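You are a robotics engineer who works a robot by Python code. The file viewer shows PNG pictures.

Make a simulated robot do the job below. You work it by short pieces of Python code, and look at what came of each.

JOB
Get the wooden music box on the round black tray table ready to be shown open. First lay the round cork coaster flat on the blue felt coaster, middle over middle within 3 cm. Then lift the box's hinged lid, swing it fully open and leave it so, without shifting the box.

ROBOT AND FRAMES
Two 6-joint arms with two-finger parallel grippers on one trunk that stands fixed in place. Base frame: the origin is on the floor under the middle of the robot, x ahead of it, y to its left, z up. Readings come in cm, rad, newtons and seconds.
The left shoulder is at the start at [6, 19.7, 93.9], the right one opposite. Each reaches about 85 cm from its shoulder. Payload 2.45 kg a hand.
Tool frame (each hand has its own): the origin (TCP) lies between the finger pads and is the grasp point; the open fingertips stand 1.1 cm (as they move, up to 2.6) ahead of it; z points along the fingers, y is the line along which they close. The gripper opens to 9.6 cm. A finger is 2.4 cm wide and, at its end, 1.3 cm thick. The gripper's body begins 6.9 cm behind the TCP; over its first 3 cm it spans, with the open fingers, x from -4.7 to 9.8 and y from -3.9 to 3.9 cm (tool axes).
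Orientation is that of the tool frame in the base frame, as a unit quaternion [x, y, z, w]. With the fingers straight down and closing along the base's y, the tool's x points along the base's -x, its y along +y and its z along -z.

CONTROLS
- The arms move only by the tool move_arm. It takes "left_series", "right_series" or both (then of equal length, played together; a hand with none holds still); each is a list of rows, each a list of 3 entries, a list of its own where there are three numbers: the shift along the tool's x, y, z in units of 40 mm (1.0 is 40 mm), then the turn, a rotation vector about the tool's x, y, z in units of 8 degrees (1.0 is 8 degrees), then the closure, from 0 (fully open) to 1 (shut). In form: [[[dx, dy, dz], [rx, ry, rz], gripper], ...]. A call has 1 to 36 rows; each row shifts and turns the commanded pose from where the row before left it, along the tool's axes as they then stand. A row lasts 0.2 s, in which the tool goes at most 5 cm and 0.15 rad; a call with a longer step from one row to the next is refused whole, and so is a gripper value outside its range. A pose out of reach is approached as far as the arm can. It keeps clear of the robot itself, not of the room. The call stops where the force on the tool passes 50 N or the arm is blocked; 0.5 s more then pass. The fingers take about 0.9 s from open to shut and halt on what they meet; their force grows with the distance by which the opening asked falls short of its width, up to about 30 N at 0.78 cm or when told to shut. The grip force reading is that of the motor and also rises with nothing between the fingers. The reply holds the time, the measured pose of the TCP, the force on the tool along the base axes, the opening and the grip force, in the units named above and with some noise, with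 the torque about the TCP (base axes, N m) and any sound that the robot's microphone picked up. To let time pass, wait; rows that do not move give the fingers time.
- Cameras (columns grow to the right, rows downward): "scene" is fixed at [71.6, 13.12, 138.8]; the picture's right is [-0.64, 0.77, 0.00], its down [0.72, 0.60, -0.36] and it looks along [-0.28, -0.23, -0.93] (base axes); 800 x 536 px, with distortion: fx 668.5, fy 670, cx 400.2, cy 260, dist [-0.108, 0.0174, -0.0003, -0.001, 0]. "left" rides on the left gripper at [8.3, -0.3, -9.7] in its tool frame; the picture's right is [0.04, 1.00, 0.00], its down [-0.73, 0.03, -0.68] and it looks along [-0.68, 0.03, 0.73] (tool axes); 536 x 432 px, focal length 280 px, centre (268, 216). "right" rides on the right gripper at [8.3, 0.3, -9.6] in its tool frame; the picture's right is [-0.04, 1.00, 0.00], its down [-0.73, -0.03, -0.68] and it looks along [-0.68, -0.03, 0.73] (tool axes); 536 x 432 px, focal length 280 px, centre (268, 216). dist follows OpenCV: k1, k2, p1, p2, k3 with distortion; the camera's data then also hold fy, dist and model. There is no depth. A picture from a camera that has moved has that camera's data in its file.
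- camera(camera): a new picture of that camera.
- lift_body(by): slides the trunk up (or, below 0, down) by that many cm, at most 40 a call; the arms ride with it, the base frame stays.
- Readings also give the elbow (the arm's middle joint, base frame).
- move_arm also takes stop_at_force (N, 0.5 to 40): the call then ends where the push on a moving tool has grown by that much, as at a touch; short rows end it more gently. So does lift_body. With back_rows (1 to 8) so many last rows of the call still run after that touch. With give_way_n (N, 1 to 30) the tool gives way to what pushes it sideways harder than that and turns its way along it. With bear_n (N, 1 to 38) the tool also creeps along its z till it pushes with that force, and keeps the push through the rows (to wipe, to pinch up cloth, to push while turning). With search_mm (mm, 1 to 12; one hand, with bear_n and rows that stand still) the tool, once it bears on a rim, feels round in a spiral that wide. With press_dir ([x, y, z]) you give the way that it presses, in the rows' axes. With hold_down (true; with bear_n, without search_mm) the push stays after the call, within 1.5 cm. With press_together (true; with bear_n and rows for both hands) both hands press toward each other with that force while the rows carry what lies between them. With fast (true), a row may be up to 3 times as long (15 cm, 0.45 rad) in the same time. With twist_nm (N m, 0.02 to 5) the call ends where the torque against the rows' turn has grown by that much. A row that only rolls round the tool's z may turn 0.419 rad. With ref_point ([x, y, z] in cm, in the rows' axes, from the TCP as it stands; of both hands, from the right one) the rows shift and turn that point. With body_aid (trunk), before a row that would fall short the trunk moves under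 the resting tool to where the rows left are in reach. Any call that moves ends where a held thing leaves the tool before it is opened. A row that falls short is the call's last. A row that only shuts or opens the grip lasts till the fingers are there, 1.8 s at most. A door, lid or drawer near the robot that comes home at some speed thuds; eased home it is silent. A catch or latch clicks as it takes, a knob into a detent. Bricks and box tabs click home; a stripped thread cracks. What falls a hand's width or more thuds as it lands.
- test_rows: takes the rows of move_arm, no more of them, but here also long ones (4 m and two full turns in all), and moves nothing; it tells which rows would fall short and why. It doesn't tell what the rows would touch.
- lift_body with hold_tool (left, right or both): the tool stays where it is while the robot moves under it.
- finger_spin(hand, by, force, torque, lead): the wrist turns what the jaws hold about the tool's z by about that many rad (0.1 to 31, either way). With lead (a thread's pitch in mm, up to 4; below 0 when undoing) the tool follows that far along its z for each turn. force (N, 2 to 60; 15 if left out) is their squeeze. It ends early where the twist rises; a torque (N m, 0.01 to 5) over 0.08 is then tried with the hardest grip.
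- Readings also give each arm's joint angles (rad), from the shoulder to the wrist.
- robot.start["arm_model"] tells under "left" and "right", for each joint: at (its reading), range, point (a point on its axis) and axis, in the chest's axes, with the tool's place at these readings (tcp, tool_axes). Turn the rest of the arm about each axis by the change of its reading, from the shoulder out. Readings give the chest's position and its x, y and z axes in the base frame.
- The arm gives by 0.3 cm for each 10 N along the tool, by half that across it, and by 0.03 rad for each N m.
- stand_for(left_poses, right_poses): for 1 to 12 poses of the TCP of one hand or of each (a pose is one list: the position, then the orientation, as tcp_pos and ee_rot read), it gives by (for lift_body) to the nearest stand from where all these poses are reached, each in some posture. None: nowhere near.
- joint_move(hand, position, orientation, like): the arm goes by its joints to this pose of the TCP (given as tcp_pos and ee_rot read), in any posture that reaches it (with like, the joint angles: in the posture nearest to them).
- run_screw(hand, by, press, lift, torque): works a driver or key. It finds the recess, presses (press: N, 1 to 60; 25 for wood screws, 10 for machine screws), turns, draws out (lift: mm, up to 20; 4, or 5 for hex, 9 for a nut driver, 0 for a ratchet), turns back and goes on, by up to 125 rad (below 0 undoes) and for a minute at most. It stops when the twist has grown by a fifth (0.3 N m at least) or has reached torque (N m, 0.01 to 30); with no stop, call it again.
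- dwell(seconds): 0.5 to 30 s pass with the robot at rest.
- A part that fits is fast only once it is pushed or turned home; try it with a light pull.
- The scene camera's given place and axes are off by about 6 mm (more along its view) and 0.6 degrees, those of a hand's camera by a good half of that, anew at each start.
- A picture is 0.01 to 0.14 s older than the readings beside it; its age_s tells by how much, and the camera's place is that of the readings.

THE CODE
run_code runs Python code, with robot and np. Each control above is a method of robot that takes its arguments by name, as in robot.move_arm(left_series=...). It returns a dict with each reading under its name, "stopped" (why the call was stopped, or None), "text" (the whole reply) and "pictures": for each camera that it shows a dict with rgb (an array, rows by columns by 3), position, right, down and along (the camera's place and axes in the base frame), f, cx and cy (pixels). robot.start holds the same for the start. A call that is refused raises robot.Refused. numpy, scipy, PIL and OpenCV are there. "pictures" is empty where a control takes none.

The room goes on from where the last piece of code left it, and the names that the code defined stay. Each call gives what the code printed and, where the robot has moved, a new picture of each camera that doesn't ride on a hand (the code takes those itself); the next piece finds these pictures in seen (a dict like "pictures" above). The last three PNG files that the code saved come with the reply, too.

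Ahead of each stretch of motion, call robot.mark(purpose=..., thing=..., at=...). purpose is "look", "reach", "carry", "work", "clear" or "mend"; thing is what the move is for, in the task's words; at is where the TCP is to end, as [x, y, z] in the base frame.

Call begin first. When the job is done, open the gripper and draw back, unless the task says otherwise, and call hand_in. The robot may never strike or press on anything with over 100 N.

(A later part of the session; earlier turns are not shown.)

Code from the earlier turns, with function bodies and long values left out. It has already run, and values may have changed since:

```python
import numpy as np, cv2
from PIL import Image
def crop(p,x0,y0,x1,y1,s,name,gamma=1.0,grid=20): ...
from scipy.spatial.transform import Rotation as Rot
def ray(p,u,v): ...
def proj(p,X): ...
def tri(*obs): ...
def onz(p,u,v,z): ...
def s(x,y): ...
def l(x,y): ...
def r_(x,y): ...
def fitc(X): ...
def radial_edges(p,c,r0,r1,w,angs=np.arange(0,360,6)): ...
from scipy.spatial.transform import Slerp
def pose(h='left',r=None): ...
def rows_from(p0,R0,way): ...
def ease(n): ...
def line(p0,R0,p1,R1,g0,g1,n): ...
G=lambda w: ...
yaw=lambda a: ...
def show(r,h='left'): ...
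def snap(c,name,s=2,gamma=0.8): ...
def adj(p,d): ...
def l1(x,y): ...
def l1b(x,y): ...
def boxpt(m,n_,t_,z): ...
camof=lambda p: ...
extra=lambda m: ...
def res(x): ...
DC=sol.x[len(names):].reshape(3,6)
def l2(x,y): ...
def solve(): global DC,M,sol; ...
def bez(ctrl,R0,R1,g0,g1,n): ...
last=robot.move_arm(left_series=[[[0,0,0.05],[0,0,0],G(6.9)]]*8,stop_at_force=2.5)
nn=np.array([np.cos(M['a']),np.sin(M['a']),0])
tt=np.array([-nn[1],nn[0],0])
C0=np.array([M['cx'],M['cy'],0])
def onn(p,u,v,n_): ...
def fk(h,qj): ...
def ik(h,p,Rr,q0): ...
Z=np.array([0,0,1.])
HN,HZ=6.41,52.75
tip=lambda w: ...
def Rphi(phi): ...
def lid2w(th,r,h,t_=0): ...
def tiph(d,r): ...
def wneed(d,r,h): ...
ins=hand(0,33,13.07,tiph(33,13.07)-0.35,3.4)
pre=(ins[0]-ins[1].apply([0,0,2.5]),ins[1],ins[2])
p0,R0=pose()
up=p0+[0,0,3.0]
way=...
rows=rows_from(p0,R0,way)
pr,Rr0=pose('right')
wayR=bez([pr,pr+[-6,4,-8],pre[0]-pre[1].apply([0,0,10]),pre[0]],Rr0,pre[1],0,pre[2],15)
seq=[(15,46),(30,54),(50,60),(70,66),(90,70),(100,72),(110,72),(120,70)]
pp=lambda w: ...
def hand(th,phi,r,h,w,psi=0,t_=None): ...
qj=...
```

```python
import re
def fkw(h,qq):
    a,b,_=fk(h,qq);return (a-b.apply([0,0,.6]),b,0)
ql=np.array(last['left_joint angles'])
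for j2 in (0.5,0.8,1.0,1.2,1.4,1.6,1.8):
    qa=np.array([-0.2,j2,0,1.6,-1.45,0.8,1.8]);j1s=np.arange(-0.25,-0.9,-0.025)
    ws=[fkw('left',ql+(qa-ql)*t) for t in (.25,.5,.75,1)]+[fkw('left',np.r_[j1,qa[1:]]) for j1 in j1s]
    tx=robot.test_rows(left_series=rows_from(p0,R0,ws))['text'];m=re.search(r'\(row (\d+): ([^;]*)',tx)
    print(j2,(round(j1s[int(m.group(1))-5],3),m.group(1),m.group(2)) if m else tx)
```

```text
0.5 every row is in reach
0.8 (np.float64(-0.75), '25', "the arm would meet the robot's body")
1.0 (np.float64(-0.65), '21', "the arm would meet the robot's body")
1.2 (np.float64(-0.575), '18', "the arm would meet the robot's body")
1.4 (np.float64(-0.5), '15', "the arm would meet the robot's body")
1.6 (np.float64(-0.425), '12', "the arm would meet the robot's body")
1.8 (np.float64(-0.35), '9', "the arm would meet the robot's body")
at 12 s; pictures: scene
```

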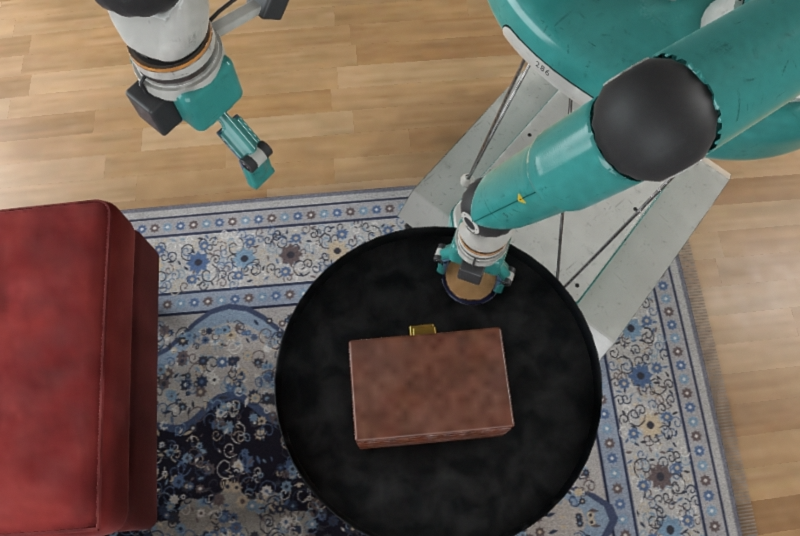

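```python
marg=lambda qq:qq[0]-(-0.48+0.375*(qq[1]-1.4))
for dz in (10,0,-10,-20,-30):
    o=[]
    for phi,psi in [(33,0),(33,20),(33,30),(40,20),(40,30),(45,30)]:
        w=hand(0,phi,13.07,tiph(phi,13.07)-0.35,3.6,psi)
        qj,e=ik('left',w[0]-Rphi(phi).apply([0,0,1.5])-Z*dz,w[1],[-0.56,1.73,0,1.29,-1.65,1.25,1.18]);o.append((phi,psi,round(float(marg(qj)),2),round(float(e),1)))
    print('L',dz,o)
for dz in (10,0,-10,-20):
  for psi in (-15,0,15):
    o=[]
    for th,phi in [(100,65),(110,70),(110,80),(120,70)]:
        w=hand(th,phi,11.8,0,3,psi)
        qj,e=ik('right',w[0]-Z*dz,w[1],[-0.4,1.4,0,.8,-.3,.8,1.3]);o.append((th,phi,round(float(marg(qj)),2),round(float(qj[3]),2),round(float(e),1)))
    print('R',dz,psi,o)
```

```text
L 10 [(33, 0, -0.28, 0.0), (33, 20, -0.14, 0.0), (33, 30, -0.05, 0.0), (40, 20, -0.08, 0.0), (40, 30, 0.02, 0.0), (45, 30, 0.06, 0.0)]
L 0 [(33, 0, -0.23, 0.0), (33, 20, -0.13, 0.0), (33, 30, -0.05, 0.0), (40, 20, -0.07, 0.0), (40, 30, 0.01, 0.0), (45, 30, 0.06, 0.0)]
L -10 [(33, 0, -0.19, 0.0), (33, 20, -0.11, 0.0), (33, 30, -0.04, 0.0), (40, 20, -0.05, 0.0), (40, 30, 0.02, 0.0), (45, 30, 0.07, 0.0)]
L -20 [(33, 0, -0.16, 0.0), (33, 20, -0.09, 0.0), (33, 30, -0.03, 0.0), (40, 20, -0.03, 0.0), (40, 30, 0.04, 0.0), (45, 30, 0.09, 0.0)]
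L -30 [(33, 0, -0.14, 0.0), (33, 20, -0.06, 0.0), (33, 30, 0.0, 0.0), (40, 20, -0.0, 0.0), (40, 30, 0.06, 0.0), (45, 30, 0.1, 0.0)]
R 10 -15 [(100, 65, 0.07, 0.23, 0.0), (110, 70, 0.03, 0.23, 2.5), (110, 80, 0.01, 0.23, 4.9), (120, 70, 0.02, 0.23, 4.0)]
R 10 0 [(100, 65, 0.06, 0.78, 0.0), (110, 70, -0.06, 0.23, 0.9), (110, 80, -0.08, 0.23, 3.5), (120, 70, -0.07, 0.23, 2.4)]
R 10 15 [(100, 65, -0.03, 0.92, 0.0), (110, 70, -0.17, 0.23, 0.0), (110, 80, -0.18, 0.23, 2.6), (120, 70, -0.17, 0.23, 1.6)]
R 0 -15 [(100, 65, 0.15, 0.74, 0.0), (110, 70, 0.04, 0.23, 1.1), (110, 80, 0.01, 0.23, 3.6), (120, 70, 0.02, 0.23, 2.4)]
R 0 0 [(100, 65, 0.09, 0.99, 0.0), (110, 70, -0.01, 0.53, 0.0), (110, 80, -0.08, 0.23, 2.2), (120, 70, -0.07, 0.23, 0.8)]
R 0 15 [(100, 65, 0.0, 1.1, 0.0), (110, 70, -0.08, 0.74, 0.0), (110, 80, -0.18, 0.23, 1.3), (120, 70, -0.15, 0.34, 0.0)]
R -10 -15 [(100, 65, 0.17, 0.79, 0.0), (110, 70, 0.04, 0.23, 0.8), (110, 80, 0.02, 0.23, 3.4), (120, 70, 0.03, 0.23, 2.0)]
R -10 0 [(100, 65, 0.11, 1.02, 0.0), (110, 70, 0.01, 0.6, 0.0), (110, 80, -0.07, 0.23, 2.0), (120, 70, -0.06, 0.23, 0.5)]
R -10 15 [(100, 65, 0.02, 1.14, 0.0), (110, 70, -0.06, 0.79, 0.0), (110, 80, -0.17, 0.23, 1.1), (120, 70, -0.11, 0.52, 0.0)]
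R -20 -15 [(100, 65, 0.14, 0.63, 0.0), (110, 70, 0.05, 0.23, 1.6), (110, 80, 0.03, 0.23, 4.2), (120, 70, 0.04, 0.23, 2.6)]
R -20 0 [(100, 65, 0.09, 0.9, 0.0), (110, 70, -0.04, 0.23, 0.2), (110, 80, -0.06, 0.23, 2.9), (120, 70, -0.05, 0.23, 1.2)]
R -20 15 [(100, 65, 0.01, 1.04, 0.0), (110, 70, -0.08, 0.62, 0.0), (110, 80, -0.16, 0.23, 1.9), (120, 70, -0.15, 0.23, 0.3)]
at 12 s; pictures: none, as the robot has not moved
```

```python
PSI=32;PH0=42
def gpts(w):
    o=[];tp=tip(w)
    for sy in (-1,1):
        for x in (-1.2,0,1.2):
            for y,z in [(0,tp),(1.3,tp),(0,tp-1),(0,tp-2),(0,tp-3),(1.3,tp-2),(2.4,tp-4),(2.6,tp-5.5)]:o.append([x,sy*(w/2+y),z])
    for x in (-4.7,0,5,9.8):
        for y in (-3.9,0,3.9):o+=[[x,y,-6.9],[x*1.15,y,-10]]
    return np.array(o)
def bdist(Q,lo,hi):
    d=np.maximum(np.array(lo)-Q,Q-np.array(hi));return (np.linalg.norm(np.maximum(d,0),axis=1)+np.minimum(d.max(1),0)).min()
def clear(w,th=0):
    X=w[0]+w[1].apply(gpts(9.6*(1-w[2])))-C0;Q=np.c_[X@nn,X@tt,X[:,2]];a=np.radians(th);dn,dz=Q[:,0]-HN,Q[:,2]-HZ
    Ld=np.c_[-dn*np.cos(a)+dz*np.sin(a),Q[:,1],dn*np.sin(a)+dz*np.cos(a)]
    return np.array([bdist(Q,[-6.41,-9.9,44],[6.41,9.9,52.75]),bdist(Ld,[0,-9.9,0],[12.82,9.9,1.7]),bdist(Ld,[12.8,-1.5,.4],[13.96,1.5,.95]),bdist(Q,[-9.4,-1.8,47.7],[-6.4,1.8,48.5])])
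ins=hand(0,PH0,13.07,tiph(PH0,13.07)-0.35,4.0,PSI)
pre=hand(0,PH0,15.3,-0.3,4.0,PSI)
up=p0+[0,0,2.6]
w2=bez([up,up+[0,0,5],pre[0]-nn*5+Z*1.2,pre[0]],R0,pre[1],G(8.7),pre[2],14)
way=[(p0,R0,G(8.7)),(p0+[0,0,.8],R0,G(8.7))]
n_=15;sl=Slerp([0,1],Rot.concatenate([R0,pre[1]]))
pts_=bez([p0+[0,0,.8],p0+[0,0,8],pre[0]-nn*5+Z*1.2,pre[0]],R0,R0,0,0,200)
pts_=np.array([w[0] for w in pts_]);ss=ease(200)
for i in range(1,n_+1):
    t=i/n_;sp=1-(1-t)**1.7;sr=ease(n_)[i-1]
    way.append((np.array([np.interp(sp,ss,pts_[:,j]) for j in range(3)]),sl(min(sr,1)),G(8.7)+(pre[2]-G(8.7))*np.clip((t-.15)/.6,0,1)))
qj=ql
for w in way+[ins]:
    qj,e=ik('left',w[0],w[1],qj);print(w[0],qj,round(marg(qj),2),clear(w))
sw=[hand(th,phi,13.07,tiph(phi-th,13.07),3,PSI) for th,phi in [(15,42),(30,47),(50,60),(70,76),(90,90),(105,97),(120,100)]]
for w in sw:
    qj,e=ik('left',w[0],w[1],qj);print(w[0],qj,round(marg(qj),2),round(e,2))
rows=rows_from(p0,R0,way);print(max(np.linalg.norm(r[1]) for r in rows))
print(robot.test_rows(left_series=rows_from(p0,R0,way+[ins]+sw))['text'])
```

```text
[39.68 -0.4  46.89] [-0.29  1.53  0.    1.68 -1.46  0.34  2.11] 0.14 [5.01 4.9  7.17 7.48]
[39.68 -0.4  47.69] [-0.3   1.51  0.    1.7  -1.45  0.34  2.11] 0.14 [5.24 4.9  7.22 8.07]
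[39.84 -0.48 49.47] [-0.33  1.46  0.    1.74 -1.45  0.36  2.11] 0.13 [6.21 5.36 7.78 8.8 ]
[40.32 -0.69 51.09] [-0.36  1.43  0.    1.76 -1.45  0.39  2.09] 0.11 [7.02 6.35 8.37 8.74]
[41.08 -0.99 52.48] [-0.4   1.4   0.    1.78 -1.47  0.44  2.07] 0.08 [6.13 6.29 9.13 8.67]
[42.04 -1.32 53.61] [-0.44  1.39  0.    1.78 -1.51  0.49  2.05] 0.04 [5.31 5.31 8.55 8.32]
[43.12 -1.62 54.5 ] [-0.48  1.39  0.    1.78 -1.58  0.56  2.03] 0.01 [4.61 4.51 6.84 7.49]
[44.25 -1.86 55.15] [-0.51  1.4   0.    1.77 -1.66  0.63  2.01] -0.03 [4.14 3.71 5.19 6.97]
[45.38 -2.   55.61] [-0.53  1.42  0.    1.77 -1.77  0.71  2.  ] -0.05 [3.94 3.08 3.82 6.84]
[46.47 -2.02 55.91] [-0.54  1.44  0.    1.78 -1.88  0.79  1.99] -0.07 [3.79 2.72 2.9  6.72]
[47.48 -1.93 56.06] [-0.53  1.46  0.    1.79 -2.    0.87  1.97] -0.08 [3.41 2.29 2.53 5.92]
[48.36 -1.72 56.11] [-0.52  1.48  0.    1.8  -2.12  0.96  1.95] -0.07 [3.22 1.78 1.95 5.08]
[49.1  -1.44 56.07] [-0.5   1.51  0.    1.82 -2.23  1.04  1.92] -0.06 [2.82 1.53 1.46 4.37]
[49.67 -1.12 55.99] [-0.47  1.53  0.    1.83 -2.33  1.12  1.88] -0.04 [2.62 1.17 1.51 3.73]
[50.09 -0.82 55.9 ] [-0.44  1.55  0.    1.84 -2.42  1.18  1.84] -0.01 [2.59 0.93 1.62 3.31]
[50.36 -0.59 55.83] [-0.41  1.56  0.    1.85 -2.48  1.23  1.81] 0.01 [2.64 0.94 1.69 3.08]
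[50.47 -0.48 55.79] [-0.4   1.57  0.    1.85 -2.51  1.25  1.79] 0.02 [2.48 0.97 1.51 3.01]
[52.05  1.1  55.34] [-0.33  1.56  0.    1.82 -2.57  1.24  1.76] 0.09 [0.25 0.52 0.27 2.53]
[52.07  1.16 59.09] [-0.37  1.45  0.    1.92 -2.53  1.22  1.76] 0.09 0.0
[53.23  2.32 62.48] [-0.34  1.3   0.    2.   -2.56  1.09  1.76] 0.18 0.0
[55.9   4.97 66.11] [-0.22  1.09  0.    2.   -2.63  0.73  1.76] 0.37 0.0
[59.38  8.44 68.24] [-0.07  0.97  0.    1.84 -2.67  0.23  1.77] 0.57 0.0
[63.14 12.19 68.64] [ 0.06  1.    0.    1.53 -2.78 -0.24  1.88] 0.69 0.0
[65.85 14.89 67.86] [ 0.14  1.1   0.    1.26 -2.78 -0.52  1.91] 0.73 0.0
[68.27 17.29 66.23] [ 0.19  1.23  0.    0.99 -2.81 -0.71  1.93] 0.73 0.0
1.11973358033523
left hand would fall short: row 8, 9, 10, 11, 12, 13, 14, 15, 16, 17, 18, 19, 20 (row 8: the arm would meet the robot's body; short by 1.0 cm and 0.105 rad; another posture of the arm reaches the last pose; with body_aid the robot looks for a place from which the rows are in reach)
at 12 s; pictures: scene
```

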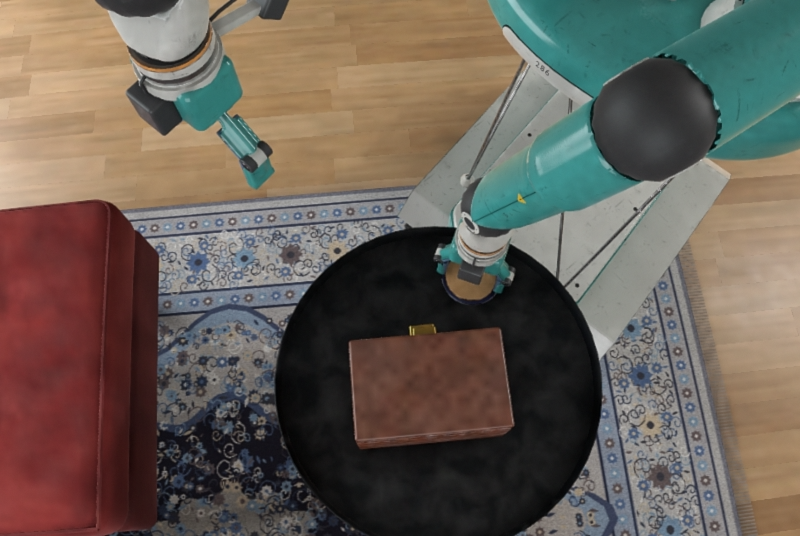

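```python
def swtw(Ra,Rb,s_):
    za,zb=Ra.apply(Z),Rb.apply(Z);ax=np.cross(za,zb);sv=ax/max(np.linalg.norm(ax),1e-9)*np.arccos(np.clip(za@zb,-1,1))
    tw=((Rot.from_rotvec(sv)*Ra).inv()*Rb).as_rotvec();return Rot.from_rotvec(sv*s_)*Ra*Rot.from_rotvec(tw*s_)
PH0=42;PSI=33
ins=hand(0,PH0,13.07,tiph(PH0,13.07)-0.35,4.0,PSI)
pre=hand(0,PH0,15.0,-0.5,4.0,PSI,-0.2)
way=[(p0,R0,G(8.7)),(p0+[0,0,.8],R0,G(8.7))]
pts_=np.array([w[0] for w in bez([p0+[0,0,.8],p0+[0,0,8],pre[0]+[-5,0,1.2],pre[0]],R0,R0,0,0,200)])
for i in range(1,n_+1):
    t=i/n_;sp=1-(1-t)**1.6;sr=ease(n_)[i-1]
    way.append((np.array([np.interp(sp,ss,pts_[:,j]) for j in range(3)]),swtw(R0,pre[1],sr),G(8.7)+(pre[2]-G(8.7))*np.clip((t-.15)/.5,0,1)))
qj=ql
for w in way+[ins]:
    qj,e=ik('left',w[0],w[1],qj);print(w[0],qj,round(marg(qj),2),clear(w))
sq=[(15,42,33),(30,47,26),(50,62,14),(70,78,5),(90,90,2),(105,95,2),(120,92,2)]
sw=[hand(th,phi,13.07,tiph(phi-th,13.07),3,psi) for th,phi,psi in sq]
for w,s3 in zip(sw,sq):
    qj,e=ik('left',w[0],w[1],qj);print(w[0],qj,round(marg(qj),2),round(e,2),clear(w,s3[0]))
rows=rows_from(p0,R0,way);print(max(np.linalg.norm(r[1]) for r in rows))
print(robot.test_rows(left_series=rows_from(p0,R0,way+[ins]+sw))['text'])
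```

```text
[39.68 -0.4  46.89] [-0.29  1.53  0.    1.68 -1.46  0.34  2.11] 0.14 [5.01 4.9  7.17 7.48]
[39.68 -0.4  47.69] [-0.3   1.51  0.    1.7  -1.45  0.34  2.11] 0.14 [5.24 4.9  7.22 8.07]
[39.79 -0.39 49.33] [-0.32  1.46  0.    1.75 -1.51  0.34  2.15] 0.14 [6.04 5.22 7.79 8.82]
[40.13 -0.37 50.87] [-0.33  1.42  0.    1.8  -1.62  0.36  2.22] 0.14 [7.01 5.93 8.42 8.78]
[40.73 -0.33 52.26] [-0.35  1.39  0.    1.85 -1.76  0.38  2.3 ] 0.13 [6.03 6.21 9.18 8.7 ]
[41.55 -0.29 53.43] [-0.37  1.36  0.    1.89 -1.91  0.43  2.36] 0.12 [4.96 5.04 9.07 8.51]
[42.54 -0.23 54.36] [-0.38  1.34  0.    1.92 -2.05  0.49  2.39] 0.12 [4.   4.   7.36 7.64]
[43.62 -0.18 55.03] [-0.4   1.34  0.    1.94 -2.17  0.58  2.38] 0.11 [3.22 3.07 5.68 6.95]
[44.73 -0.13 55.48] [-0.4   1.35  0.    1.96 -2.26  0.67  2.35] 0.1 [2.85 2.25 4.12 6.61]
[45.8  -0.09 55.75] [-0.41  1.37  0.    1.96 -2.34  0.77  2.29] 0.08 [2.6  1.74 2.87 6.44]
[46.81 -0.06 55.88] [-0.41  1.4   0.    1.96 -2.4   0.88  2.21] 0.07 [2.25 1.41 2.08 5.54]
[47.73 -0.04 55.92] [-0.4   1.44  0.    1.95 -2.44  0.98  2.12] 0.06 [2.24 0.82 1.66 4.74]
[48.55 -0.02 55.88] [-0.4   1.47  0.    1.93 -2.48  1.07  2.04] 0.05 [2.15 0.87 1.47 4.12]
[49.25 -0.01 55.81] [-0.39  1.51  0.    1.91 -2.51  1.15  1.95] 0.05 [2.16 0.61 1.26 3.49]
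[49.81 -0.01 55.72] [-0.38  1.54  0.    1.89 -2.53  1.21  1.88] 0.05 [2.3  0.6  1.35 3.08]
[50.23 -0.   55.63] [-0.38  1.56  0.    1.87 -2.55  1.25  1.83] 0.04 [2.42 0.72 1.5  2.86]
[50.43 -0.   55.58] [-0.37  1.57  0.    1.86 -2.56  1.27  1.8 ] 0.04 [2.18 0.77 1.38 2.78]
[52.04  1.11 55.33] [-0.32  1.56  0.    1.83 -2.6   1.25  1.77] 0.1 [0.25 0.52 0.27 2.53]
[52.05  1.18 59.08] [-0.36  1.45  0.    1.93 -2.56  1.24  1.77] 0.1 0.0 [2.46 0.26 0.07 6.62]
[53.33  2.21 62.5 ] [-0.39  1.3   0.    1.94 -2.37  1.03  1.67] 0.13 0.0 [ 5.76  0.25  0.01 10.03]
[56.29  4.72 66.07] [-0.33  1.11  0.    1.78 -1.79  0.63  1.1 ] 0.25 0.0 [ 9.54  0.25  0.06 14.21]
[59.95  8.02 68.05] [-0.22  1.1   0.    1.43 -0.82  0.66  0.06] 0.38 0.0 [12.11  0.25  0.1  17.92]
[63.69 11.64 68.44] [-0.1   1.22  0.    1.   -0.4   0.97 -0.46] 0.45 0.0 [13.07  0.25 -0.   21.02]
[66.35 14.28 67.71] [-0.03  1.4   0.    0.57 -0.28  1.23 -0.65] 0.45 0.0 [12.86  0.25 -0.16 22.85]
[68.64 16.56 66.2 ] [ 0.    1.57  0.    0.23 -0.31  1.33 -0.72] 0.42 0.46 [12.46  0.25 -0.12 24.16]
1.1592443816368885
left hand would fall short: row 25 (row 25: the arm is stretched; short by 1.5 cm and 0.017 rad; no clear posture reaches the last pose from here; it does with the tool turned by [0.0, -0.262, 0.017] rad about the base axes; with body_aid the robot looks for a place from which the rows are in reach)
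at 12 s; pictures: scene
```

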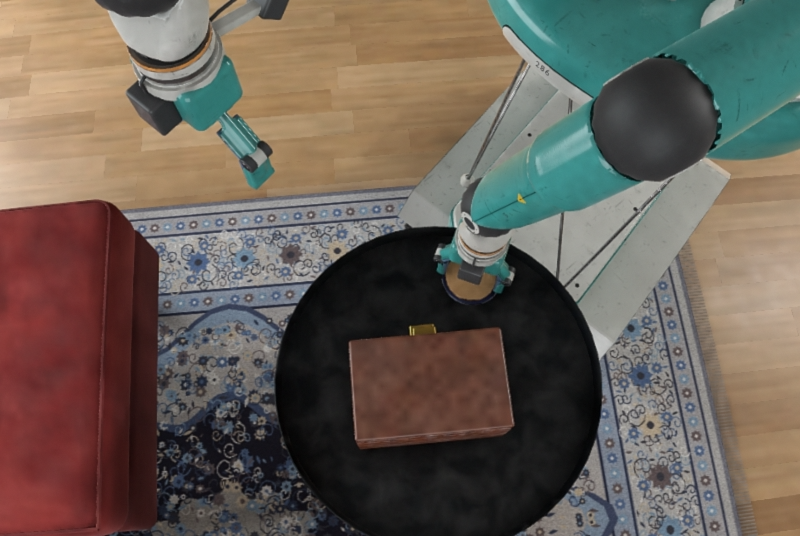

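```python
n_=17
pre=hand(0,PH0,15.3,-0.3,4.0,PSI,-0.2)
rel=[(p0,R0,G(8.7)),(p0+[0,0,.8],R0,G(8.7))];way=list(rel)
pts_=np.array([w[0] for w in bez([p0+[0,0,.8],p0+[0,0,8],pre[0]+[-5,0,1.8],pre[0]],R0,R0,0,0,200)])
for i in range(1,n_+1):
    t=i/n_;sp=1-(1-t)**1.4;sr=ease(n_)[i-1]
    way.append((np.array([np.interp(sp,ss,pts_[:,j]) for j in range(3)]),swtw(R0,pre[1],sr),G(8.7)+(pre[2]-G(8.7))*np.clip((t-.15)/.5,0,1)))
print(np.min([clear(w) for w in way],0))
rows=rows_from(p0,R0,way);print(max(np.linalg.norm(r[1]) for r in rows))
tx=robot.test_rows(left_series=rows)['text'];print(tx)
if tx.startswith('every'):
    robot.mark(purpose='clear',thing='round cork coaster',at=list(p0))
    last=robot.move_arm(left_series=rows[:1]);show(last)
    robot.mark(purpose='reach',thing="music box's hinged lid",at=list(ins[0]))
    last=robot.move_arm(left_series=rows[1:]);show(last)
    L6=snap('left','a.png');pose6=pose();print(pre[0],np.degrees((pose6[1].inv()*pre[1]).as_rotvec()))
```

```text
[2.48 0.97 1.51 3.01]
1.0232177218557694
every row is in reach
stopped None t 12.5 {'tcp_pos': [39.88, -0.36, 46.81], 'ee_rot': [-0.175, 0.985, 0.001, 0.001], 'ft_force': [0.3, -0.3, -0.1], 'mean force': [-0.05, 0.29, 0.26], 'moment': [-0.04, 0.01, 0.02], 'width': 8.66, 'gripper_force': 0.0, 'joint angles': [-0.291, 1.532, 0.0, 1.674, -1.461, 0.339, 2.112], 'elbow': [38.18, 9.95, 95.23], "joints allow a turn about the tool's z of": [5.061, -0.873]} [-0.14, -0.14, 94.71]
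stopped None t 16.4 {'tcp_pos': [50.28, -0.23, 55.72], 'ee_rot': [0.443, 0.765, 0.26, 0.389], 'ft_force': [-0.7, -0.1, 0.3], 'moment': [-0.05, -0.01, 0.03], 'width': 4.08, 'gripper_force': 0.1, 'joint angles': [-0.391, 1.578, 0.0, 1.874, -2.546, 1.283, 1.819], 'elbow': [36.96, 6.52, 94.75], "joints allow a turn about the tool's z of": [4.712, -1.047]} [-0.15, -0.15, 94.71]
[50.21 -0.22 55.78] [-0.09 -0.    0.02]
at 16 s; pictures: scene, a.png
```

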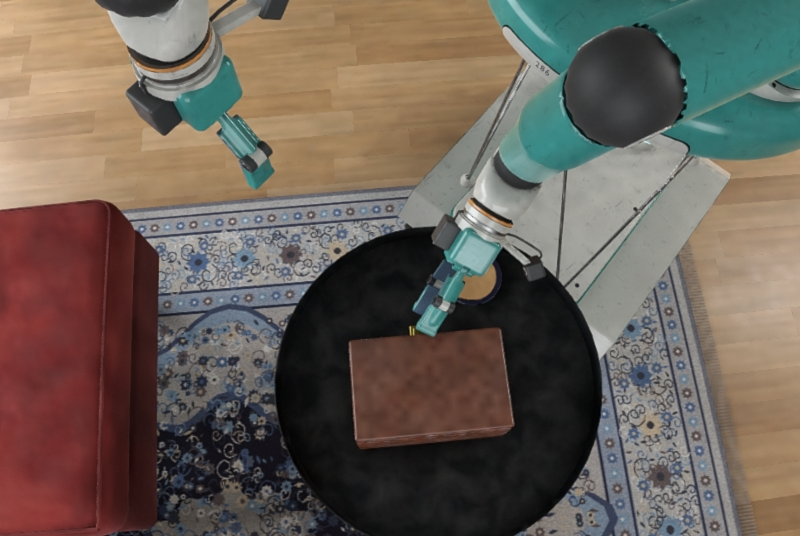

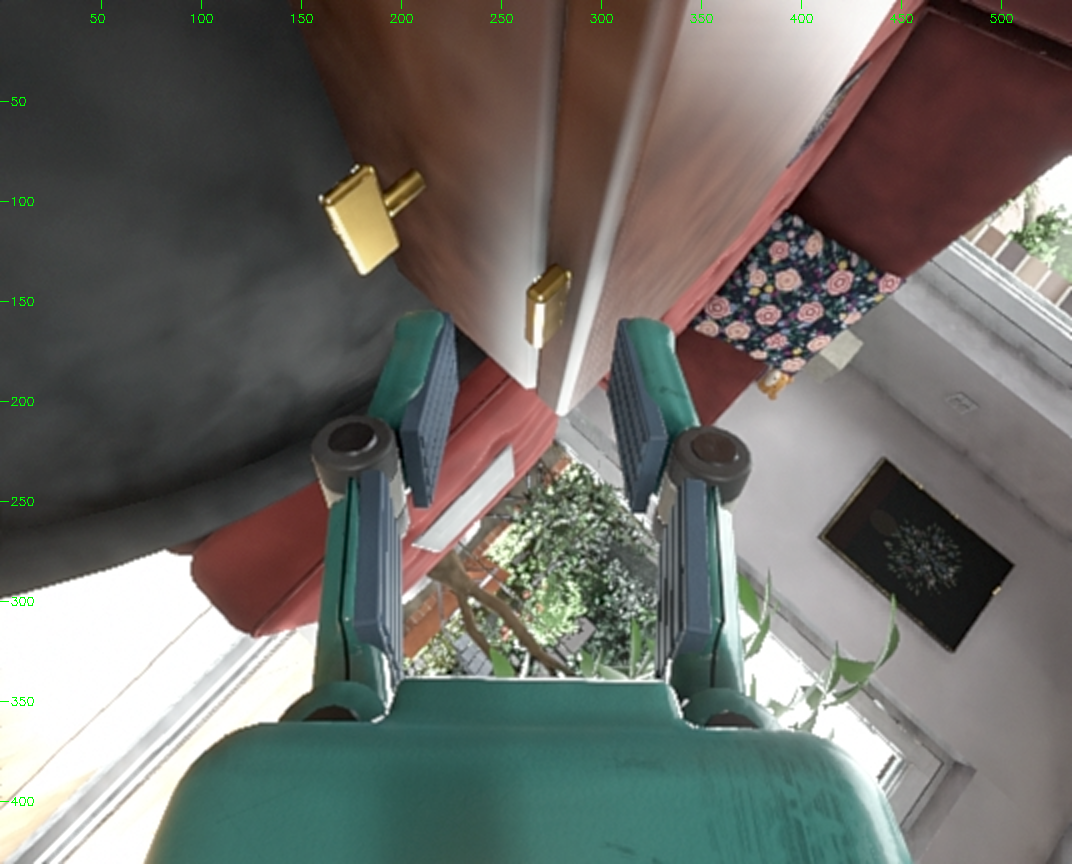

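```python
def boxedges(f,lo,hi):
    import itertools
    c=list(itertools.product(*zip(lo,hi)));return [(f(*a),f(*b)) for i,a in enumerate(c) for b in c[i+1:] if sum(x!=y for x,y in zip(a,b))==1]
def overlay(p,ps,w,th,box,s,name,gamma=.8):
    q=adj(p,DC[camof(p)]);x0,y0,x1,y1=box;crop(p,*box,s,name,gamma,10 if s>4 else 50);a=np.array(Image.open(name))
    E=[(e,(0,255,255)) for e in boxedges(lambda r,h,t:lid2w(th,r,h,t),(0,0,-9.9),(12.82,1.7,9.9))]+[(e,(255,0,0)) for e in boxedges(lambda r,h,t:lid2w(th,r,h,t),(12.82,.4,-1.5),(13.96,.95,1.5))]
    if ps is not None:
      for sy in(-1,1):E+=[(e,(255,255,0)) for e in boxedges(lambda x,y,z:ps[0]+ps[1].apply([x,y,z]),(-1.2,sy*w/2,tip(w)-2),(1.2,sy*(w/2+1.3),tip(w)))]
    for (A,B),col in E:
        X=A+(B-A)*np.linspace(0,1,30)[:,None];X=X[(X-q['position'])@q['along']>1]
        if len(X)>1:cv2.polylines(a,[np.int32((proj(q,X)-[x0-.5,y0-.5])*s)],False,col,1)
    Image.fromarray(a).save(name)
overlay(L6,pose6,4.08,0,(190,110,345,225),8,'a.png')
crop(L6,190,110,345,225,8,'b.png',.8,10)
```

```text
at 16 s; pictures: a.png, b.png
```

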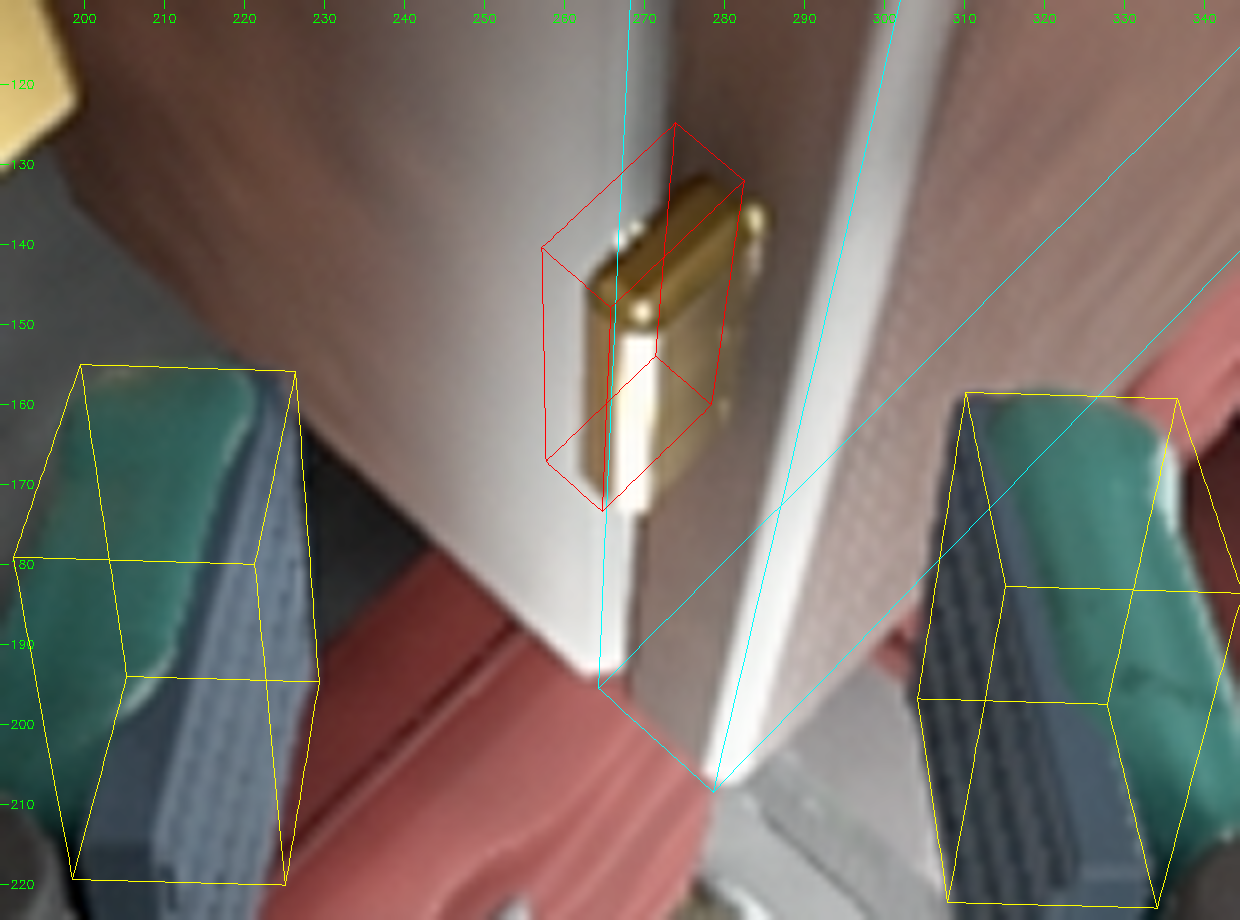

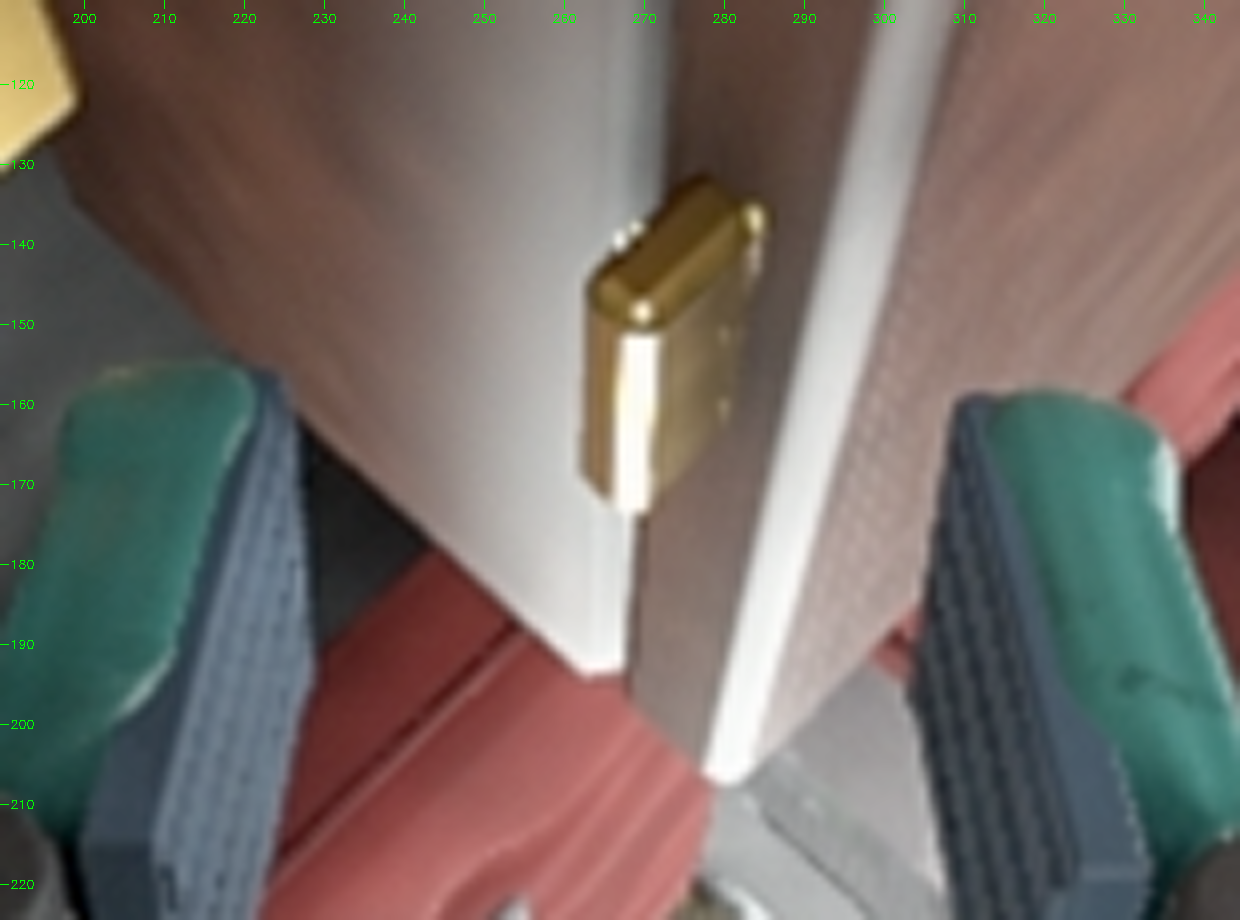

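```python
for i in range(3):print(robot.camera(camera='left')['pictures']['left']['position'])
print(L6['position'],pose6[0]+pose6[1].apply([8.3,-.3,-9.7]))
def ont(p,u,v,t_):
    o,d=ray(adj(p,DC[camof(p)]),u,v);X=o+d*(t_-(o-C0)@tt)/(d@tt);return np.array([(X-C0)@nn,(X-C0)@tt,X[2]])
f6=lambda x,y:(L6,190+x/8-.5,110+y/8-.5)
print('tab outer low',ont(*f6(580,282),1.5),ont(*f6(580,478),-1.5))
print('tab outer up',ont(*f6(645,335),1.5),ont(*f6(635,520),-1.5))
print('tab inner',ont(*f6(706,170),1.5),ont(*f6(772,220),1.5))
print('corner',ont(*f6(612,680),-9.87),ont(*f6(726,792),-9.87))
crop(seen['scene'],390,220,540,360,7,'a.png',.8,10)
```

```text
[39.61  6.41 58.  ]
[39.61  6.41 58.  ]
[39.61  6.41 58.  ]
[39.61  6.41 58.  ] [39.6   6.41 57.93]
tab outer low [-7.55  1.5  53.46] [-7.47 -1.5  53.41]
tab outer up [-7.54  1.5  53.96] [-7.44 -1.5  53.91]
tab inner [-6.51  1.5  53.49] [-6.48  1.5  53.99]
corner [-6.25 -9.87 52.8 ] [-6.32 -9.87 54.55]
at 16 s; pictures: a.png
```

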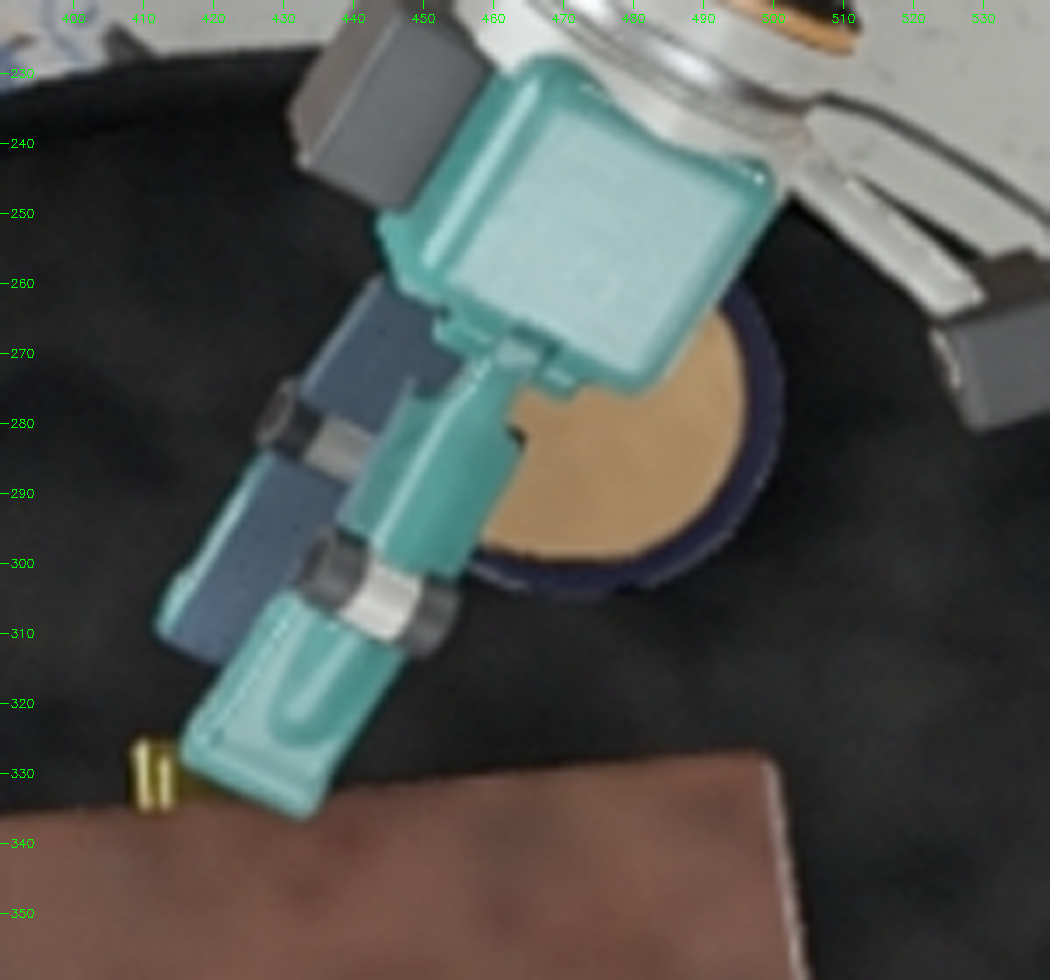

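```python
HN,HZ=6.48,52.97;RT=13.03
p0,R0=pose()
ins=hand(0,PH0,RT,tiph(PH0,RT)-0.3,4.0,PSI)
robot.mark(purpose='reach',thing="music box's hinged lid",at=list(ins[0]))
last=robot.move_arm(left_series=rows_from(p0,R0,line(p0,R0,ins[0],ins[1],ins[2],ins[2],4)),stop_at_force=4);show(last)
L7=snap('left','a.png');pose7=pose();overlay(L7,pose7,last['left_width'],0,(190,110,345,225),7,'a.png')
if last['stopped'] is None:
    p0,R0=pose()
    way=[hand(th,PH0,RT,tiph(PH0-th,RT),4.0,PSI) for th in (0.5,3,6.5,10.5,14.5,18)]
    robot.mark(purpose='work',thing="music box's hinged lid",at=list(hand(105,90,RT,.4,3,8)[0]))
    last=robot.move_arm(left_series=rows_from(p0,R0,way),stop_at_force=7);show(last);print(last['text'])
    L8=snap('left','b.png');pose8=pose();overlay(L8,pose8,last['left_width'],18,(0,0,536,432),2,'b.png');overlay(L8,pose8,last['left_width'],18,(150,80,345,225),6,'c.png')
```

```text
stopped None t 17.9 {'tcp_pos': [52.02, 1.2, 55.6], 'ee_rot': [0.443, 0.765, 0.259, 0.389], 'ft_force': [-0.4, -0.2, -0.7], 'moment': [0.03, 0.01, 0.01], 'width': 4.08, 'gripper_force': 0.0, 'joint angles': [-0.325, 1.56, 0.0, 1.852, -2.599, 1.26, 1.782], 'elbow': [37.86, 8.5, 94.48], "joints allow a turn about the tool's z of": [4.712, -1.222]} [-0.14, -0.14, 94.71]
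stopped None t 20.2 {'tcp_pos': [52.69, 1.49, 60.22], 'ee_rot': [0.444, 0.765, 0.261, 0.388], 'ft_force': [-1.2, -0.9, -1.2], 'moment': [-0.02, 0.01, -0.01], 'width': 4.08, 'gripper_force': 0.4, 'joint angles': [-0.36, 1.426, 0.0, 1.955, -2.559, 1.232, 1.766], 'elbow': [37.45, 8.85, 99.29], "joints allow a turn about the tool's z of": [4.712, -1.222]} [-0.15, -0.14, 94.71]
time_s: 20.2
left_tcp_pos: [52.69, 1.49, 60.22]
left_ee_rot: [0.444, 0.765, 0.261, 0.388]
left_ft_force: [-1.2, -0.9, -1.2]
left_moment: [-0.02, 0.01, -0.01]
left_width: 4.08
left_gripper_force: 0.4
left_joint angles: [-0.36, 1.426, 0.0, 1.955, -2.559, 1.232, 1.766]
left_elbow: [37.45, 8.85, 99.29]
right_tcp_pos: [58.36, -20.82, 85.8]
right_ee_rot: [0.001, 1.0, 0.0, 0.001]
right_ft_force: [0.6, -0.4, -0.9]
right_moment: [-0.03, -0.05, 0.0]
right_width: 9.59
right_gripper_force: 0.1
right_joint angles: [-0.068, 0.747, 0.0, 1.274, -0.379, 1.173, 0.225]
right_elbow: [31.51, -25.61, 115.51]
left joints allow a turn about the tool's z of: [4.712, -1.222]
trunk travel left (down, up): [-41.4, 17.6]
chest position: [-0.15, -0.14, 94.71]
chest axes: [[1.0, 0.0, 0.0007], [0.0, 1.0, 0.0005], [-0.0007, -0.0005, 1.0]]
at 20 s; pictures: scene, a.png, b.png, c.png
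```

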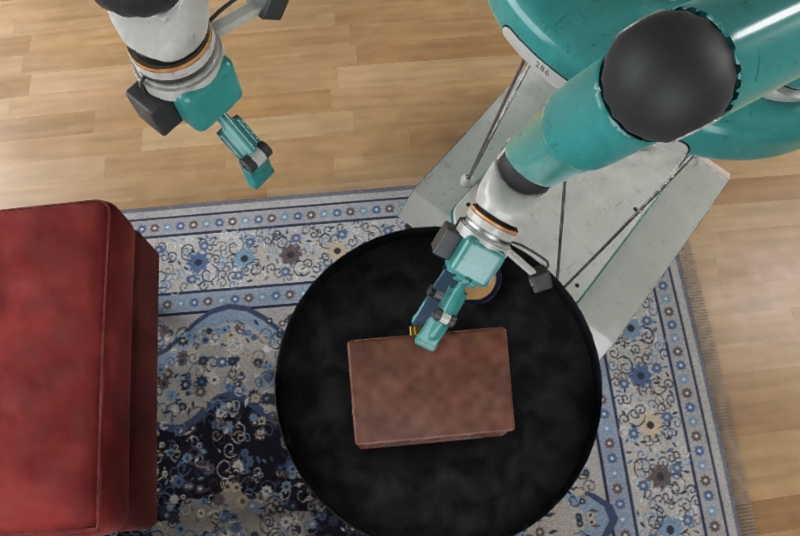

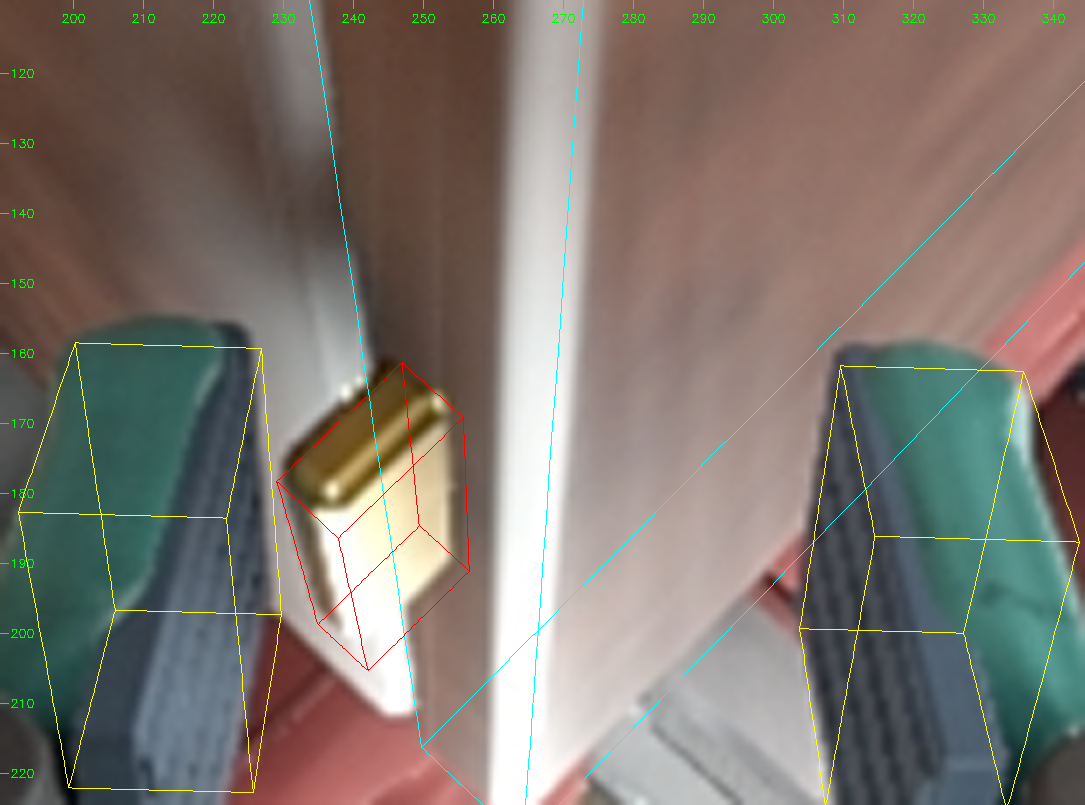

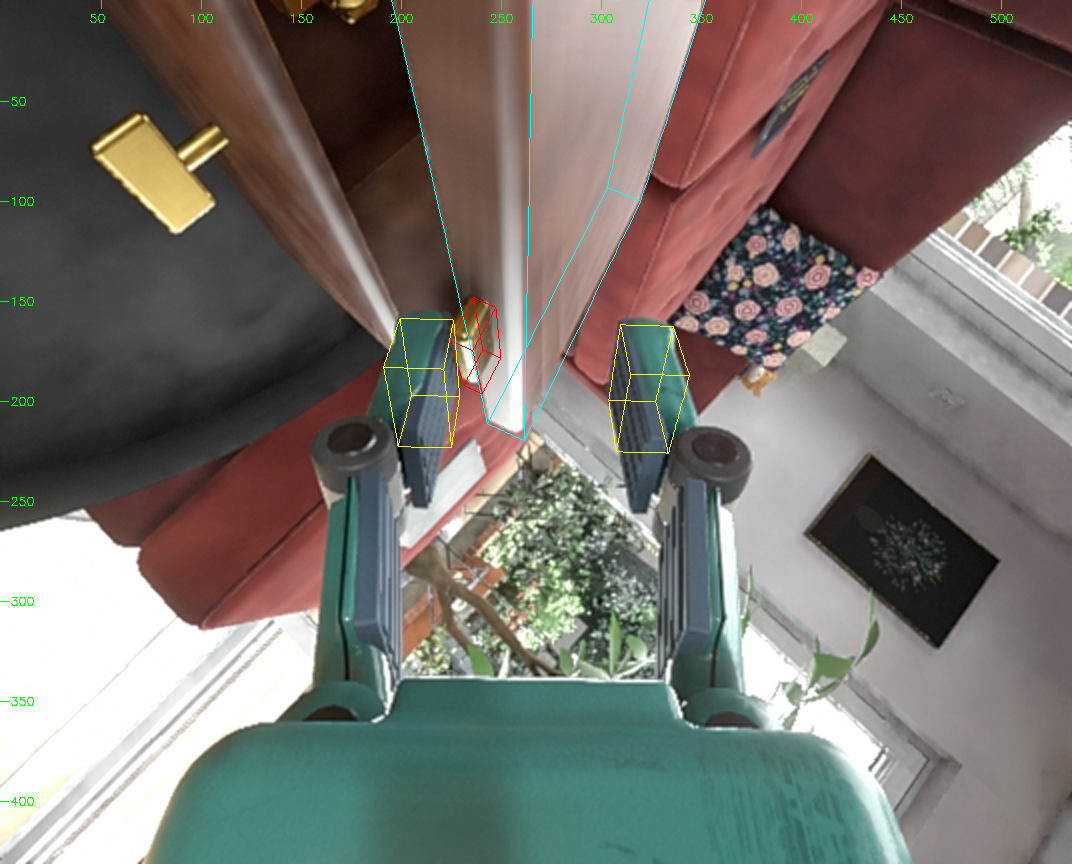

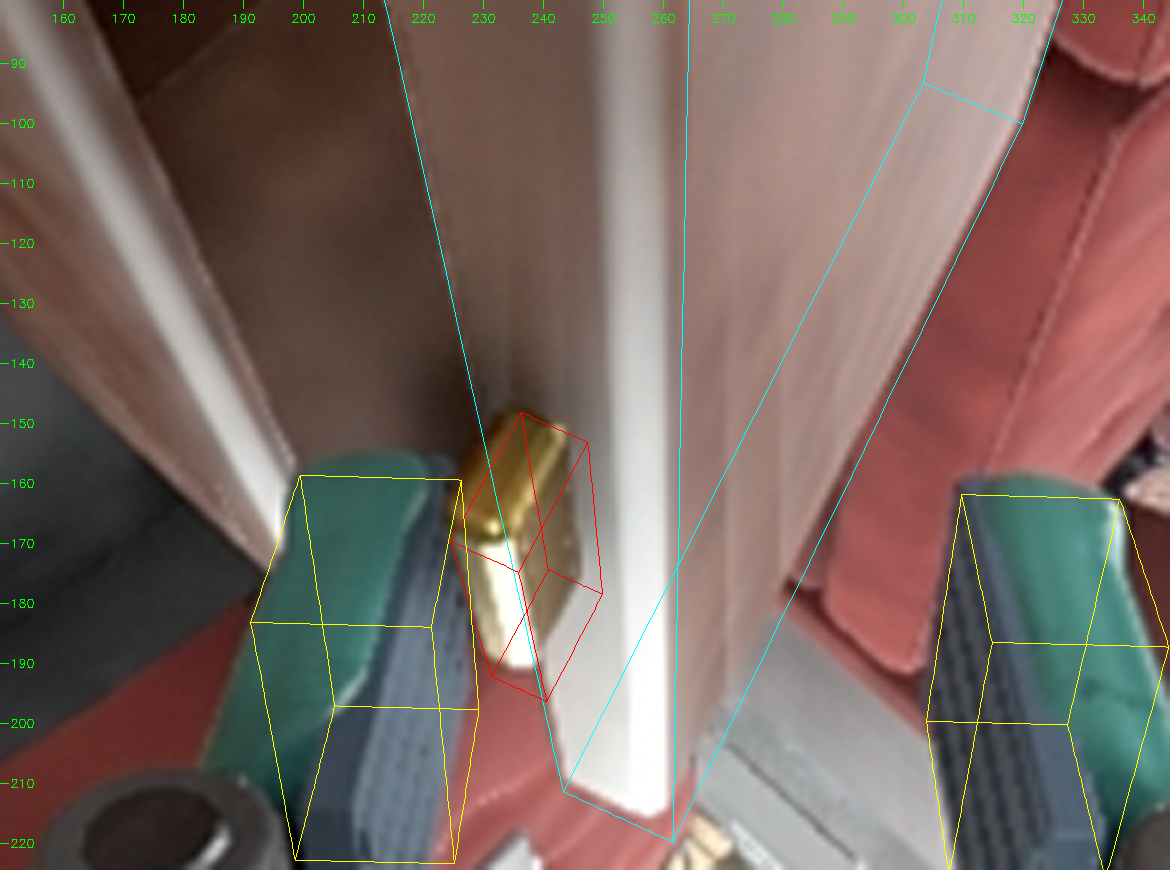

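```python
from scipy.interpolate import PchipInterpolator as PC
TH=[18,30,50,70,90,105,120]
fphi=PC(TH,[42,48,63,78,91,95,92]);fpsi=PC(TH,[33,27,16,8,5,5,5]);fw=PC(TH,[4.0,3.4,2.7,2.3,2.2,2.2,2.2]);fr=PC(TH,[13.03,13.08,13.12,13.12,13.12,13.12,13.12])
def sw_(th,w=None):
    phi=float(fphi(th));r=float(fr(th));return hand(th,phi,r,min(tiph(phi-th,r),0.4),w or float(fw(th)),float(fpsi(th)))
p0,R0=pose()
ths=18+(64-18)*ease(10);way=[sw_(t) for t in ths]
print([clear(w,t) for w,t in zip(way,ths)])
rows=rows_from(p0,R0,way);tx=robot.test_rows(left_series=rows)['text'];print(tx,max(np.linalg.norm(r[1]) for r in rows))
if tx.startswith('every'):
    last=robot.move_arm(left_series=rows,stop_at_force=5);show(last)
    L9=snap('left','b.png');pose9=pose();overlay(L9,pose9,last['left_width'],64,(0,0,536,432),2,'b.png');overlay(L9,pose9,last['left_width'],64,(170,80,365,225),6,'c.png')
```

```text
[array([3.7 , 0.22, 0.06, 7.94]), array([4.54, 0.24, 0.04, 8.79]), array([5.67, 0.26, 0.02, 9.93]), array([ 6.94,  0.27,  0.01, 11.25]), array([ 8.22,  0.29,  0.01, 12.64]), array([ 9.39,  0.3 ,  0.04, 13.97]), array([10.36,  0.3 ,  0.06, 15.16]), array([11.08,  0.3 ,  0.07, 16.13]), array([11.55,  0.3 ,  0.07, 16.81]), array([11.76,  0.3 ,  0.07, 17.14])]
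every row is in reach 0.7836382639406089
stopped None t 25.2 {'tcp_pos': [58.48, 6.89, 67.84], 'ee_rot': [0.39, 0.905, 0.1, 0.134], 'ft_force': [0.7, -1.0, -0.7], 'moment': [-0.04, 0.06, 0.0], 'width': 2.37, 'gripper_force': 0.5, 'joint angles': [-0.25, 1.054, 0.0, 1.618, -1.161, 0.527, 0.426], 'elbow': [36.01, 16.97, 109.26], "joints allow a turn about the tool's z of": [3.316, -2.618]} [-0.13, -0.14, 94.71]
at 25 s; pictures: scene, b.png, c.png
```

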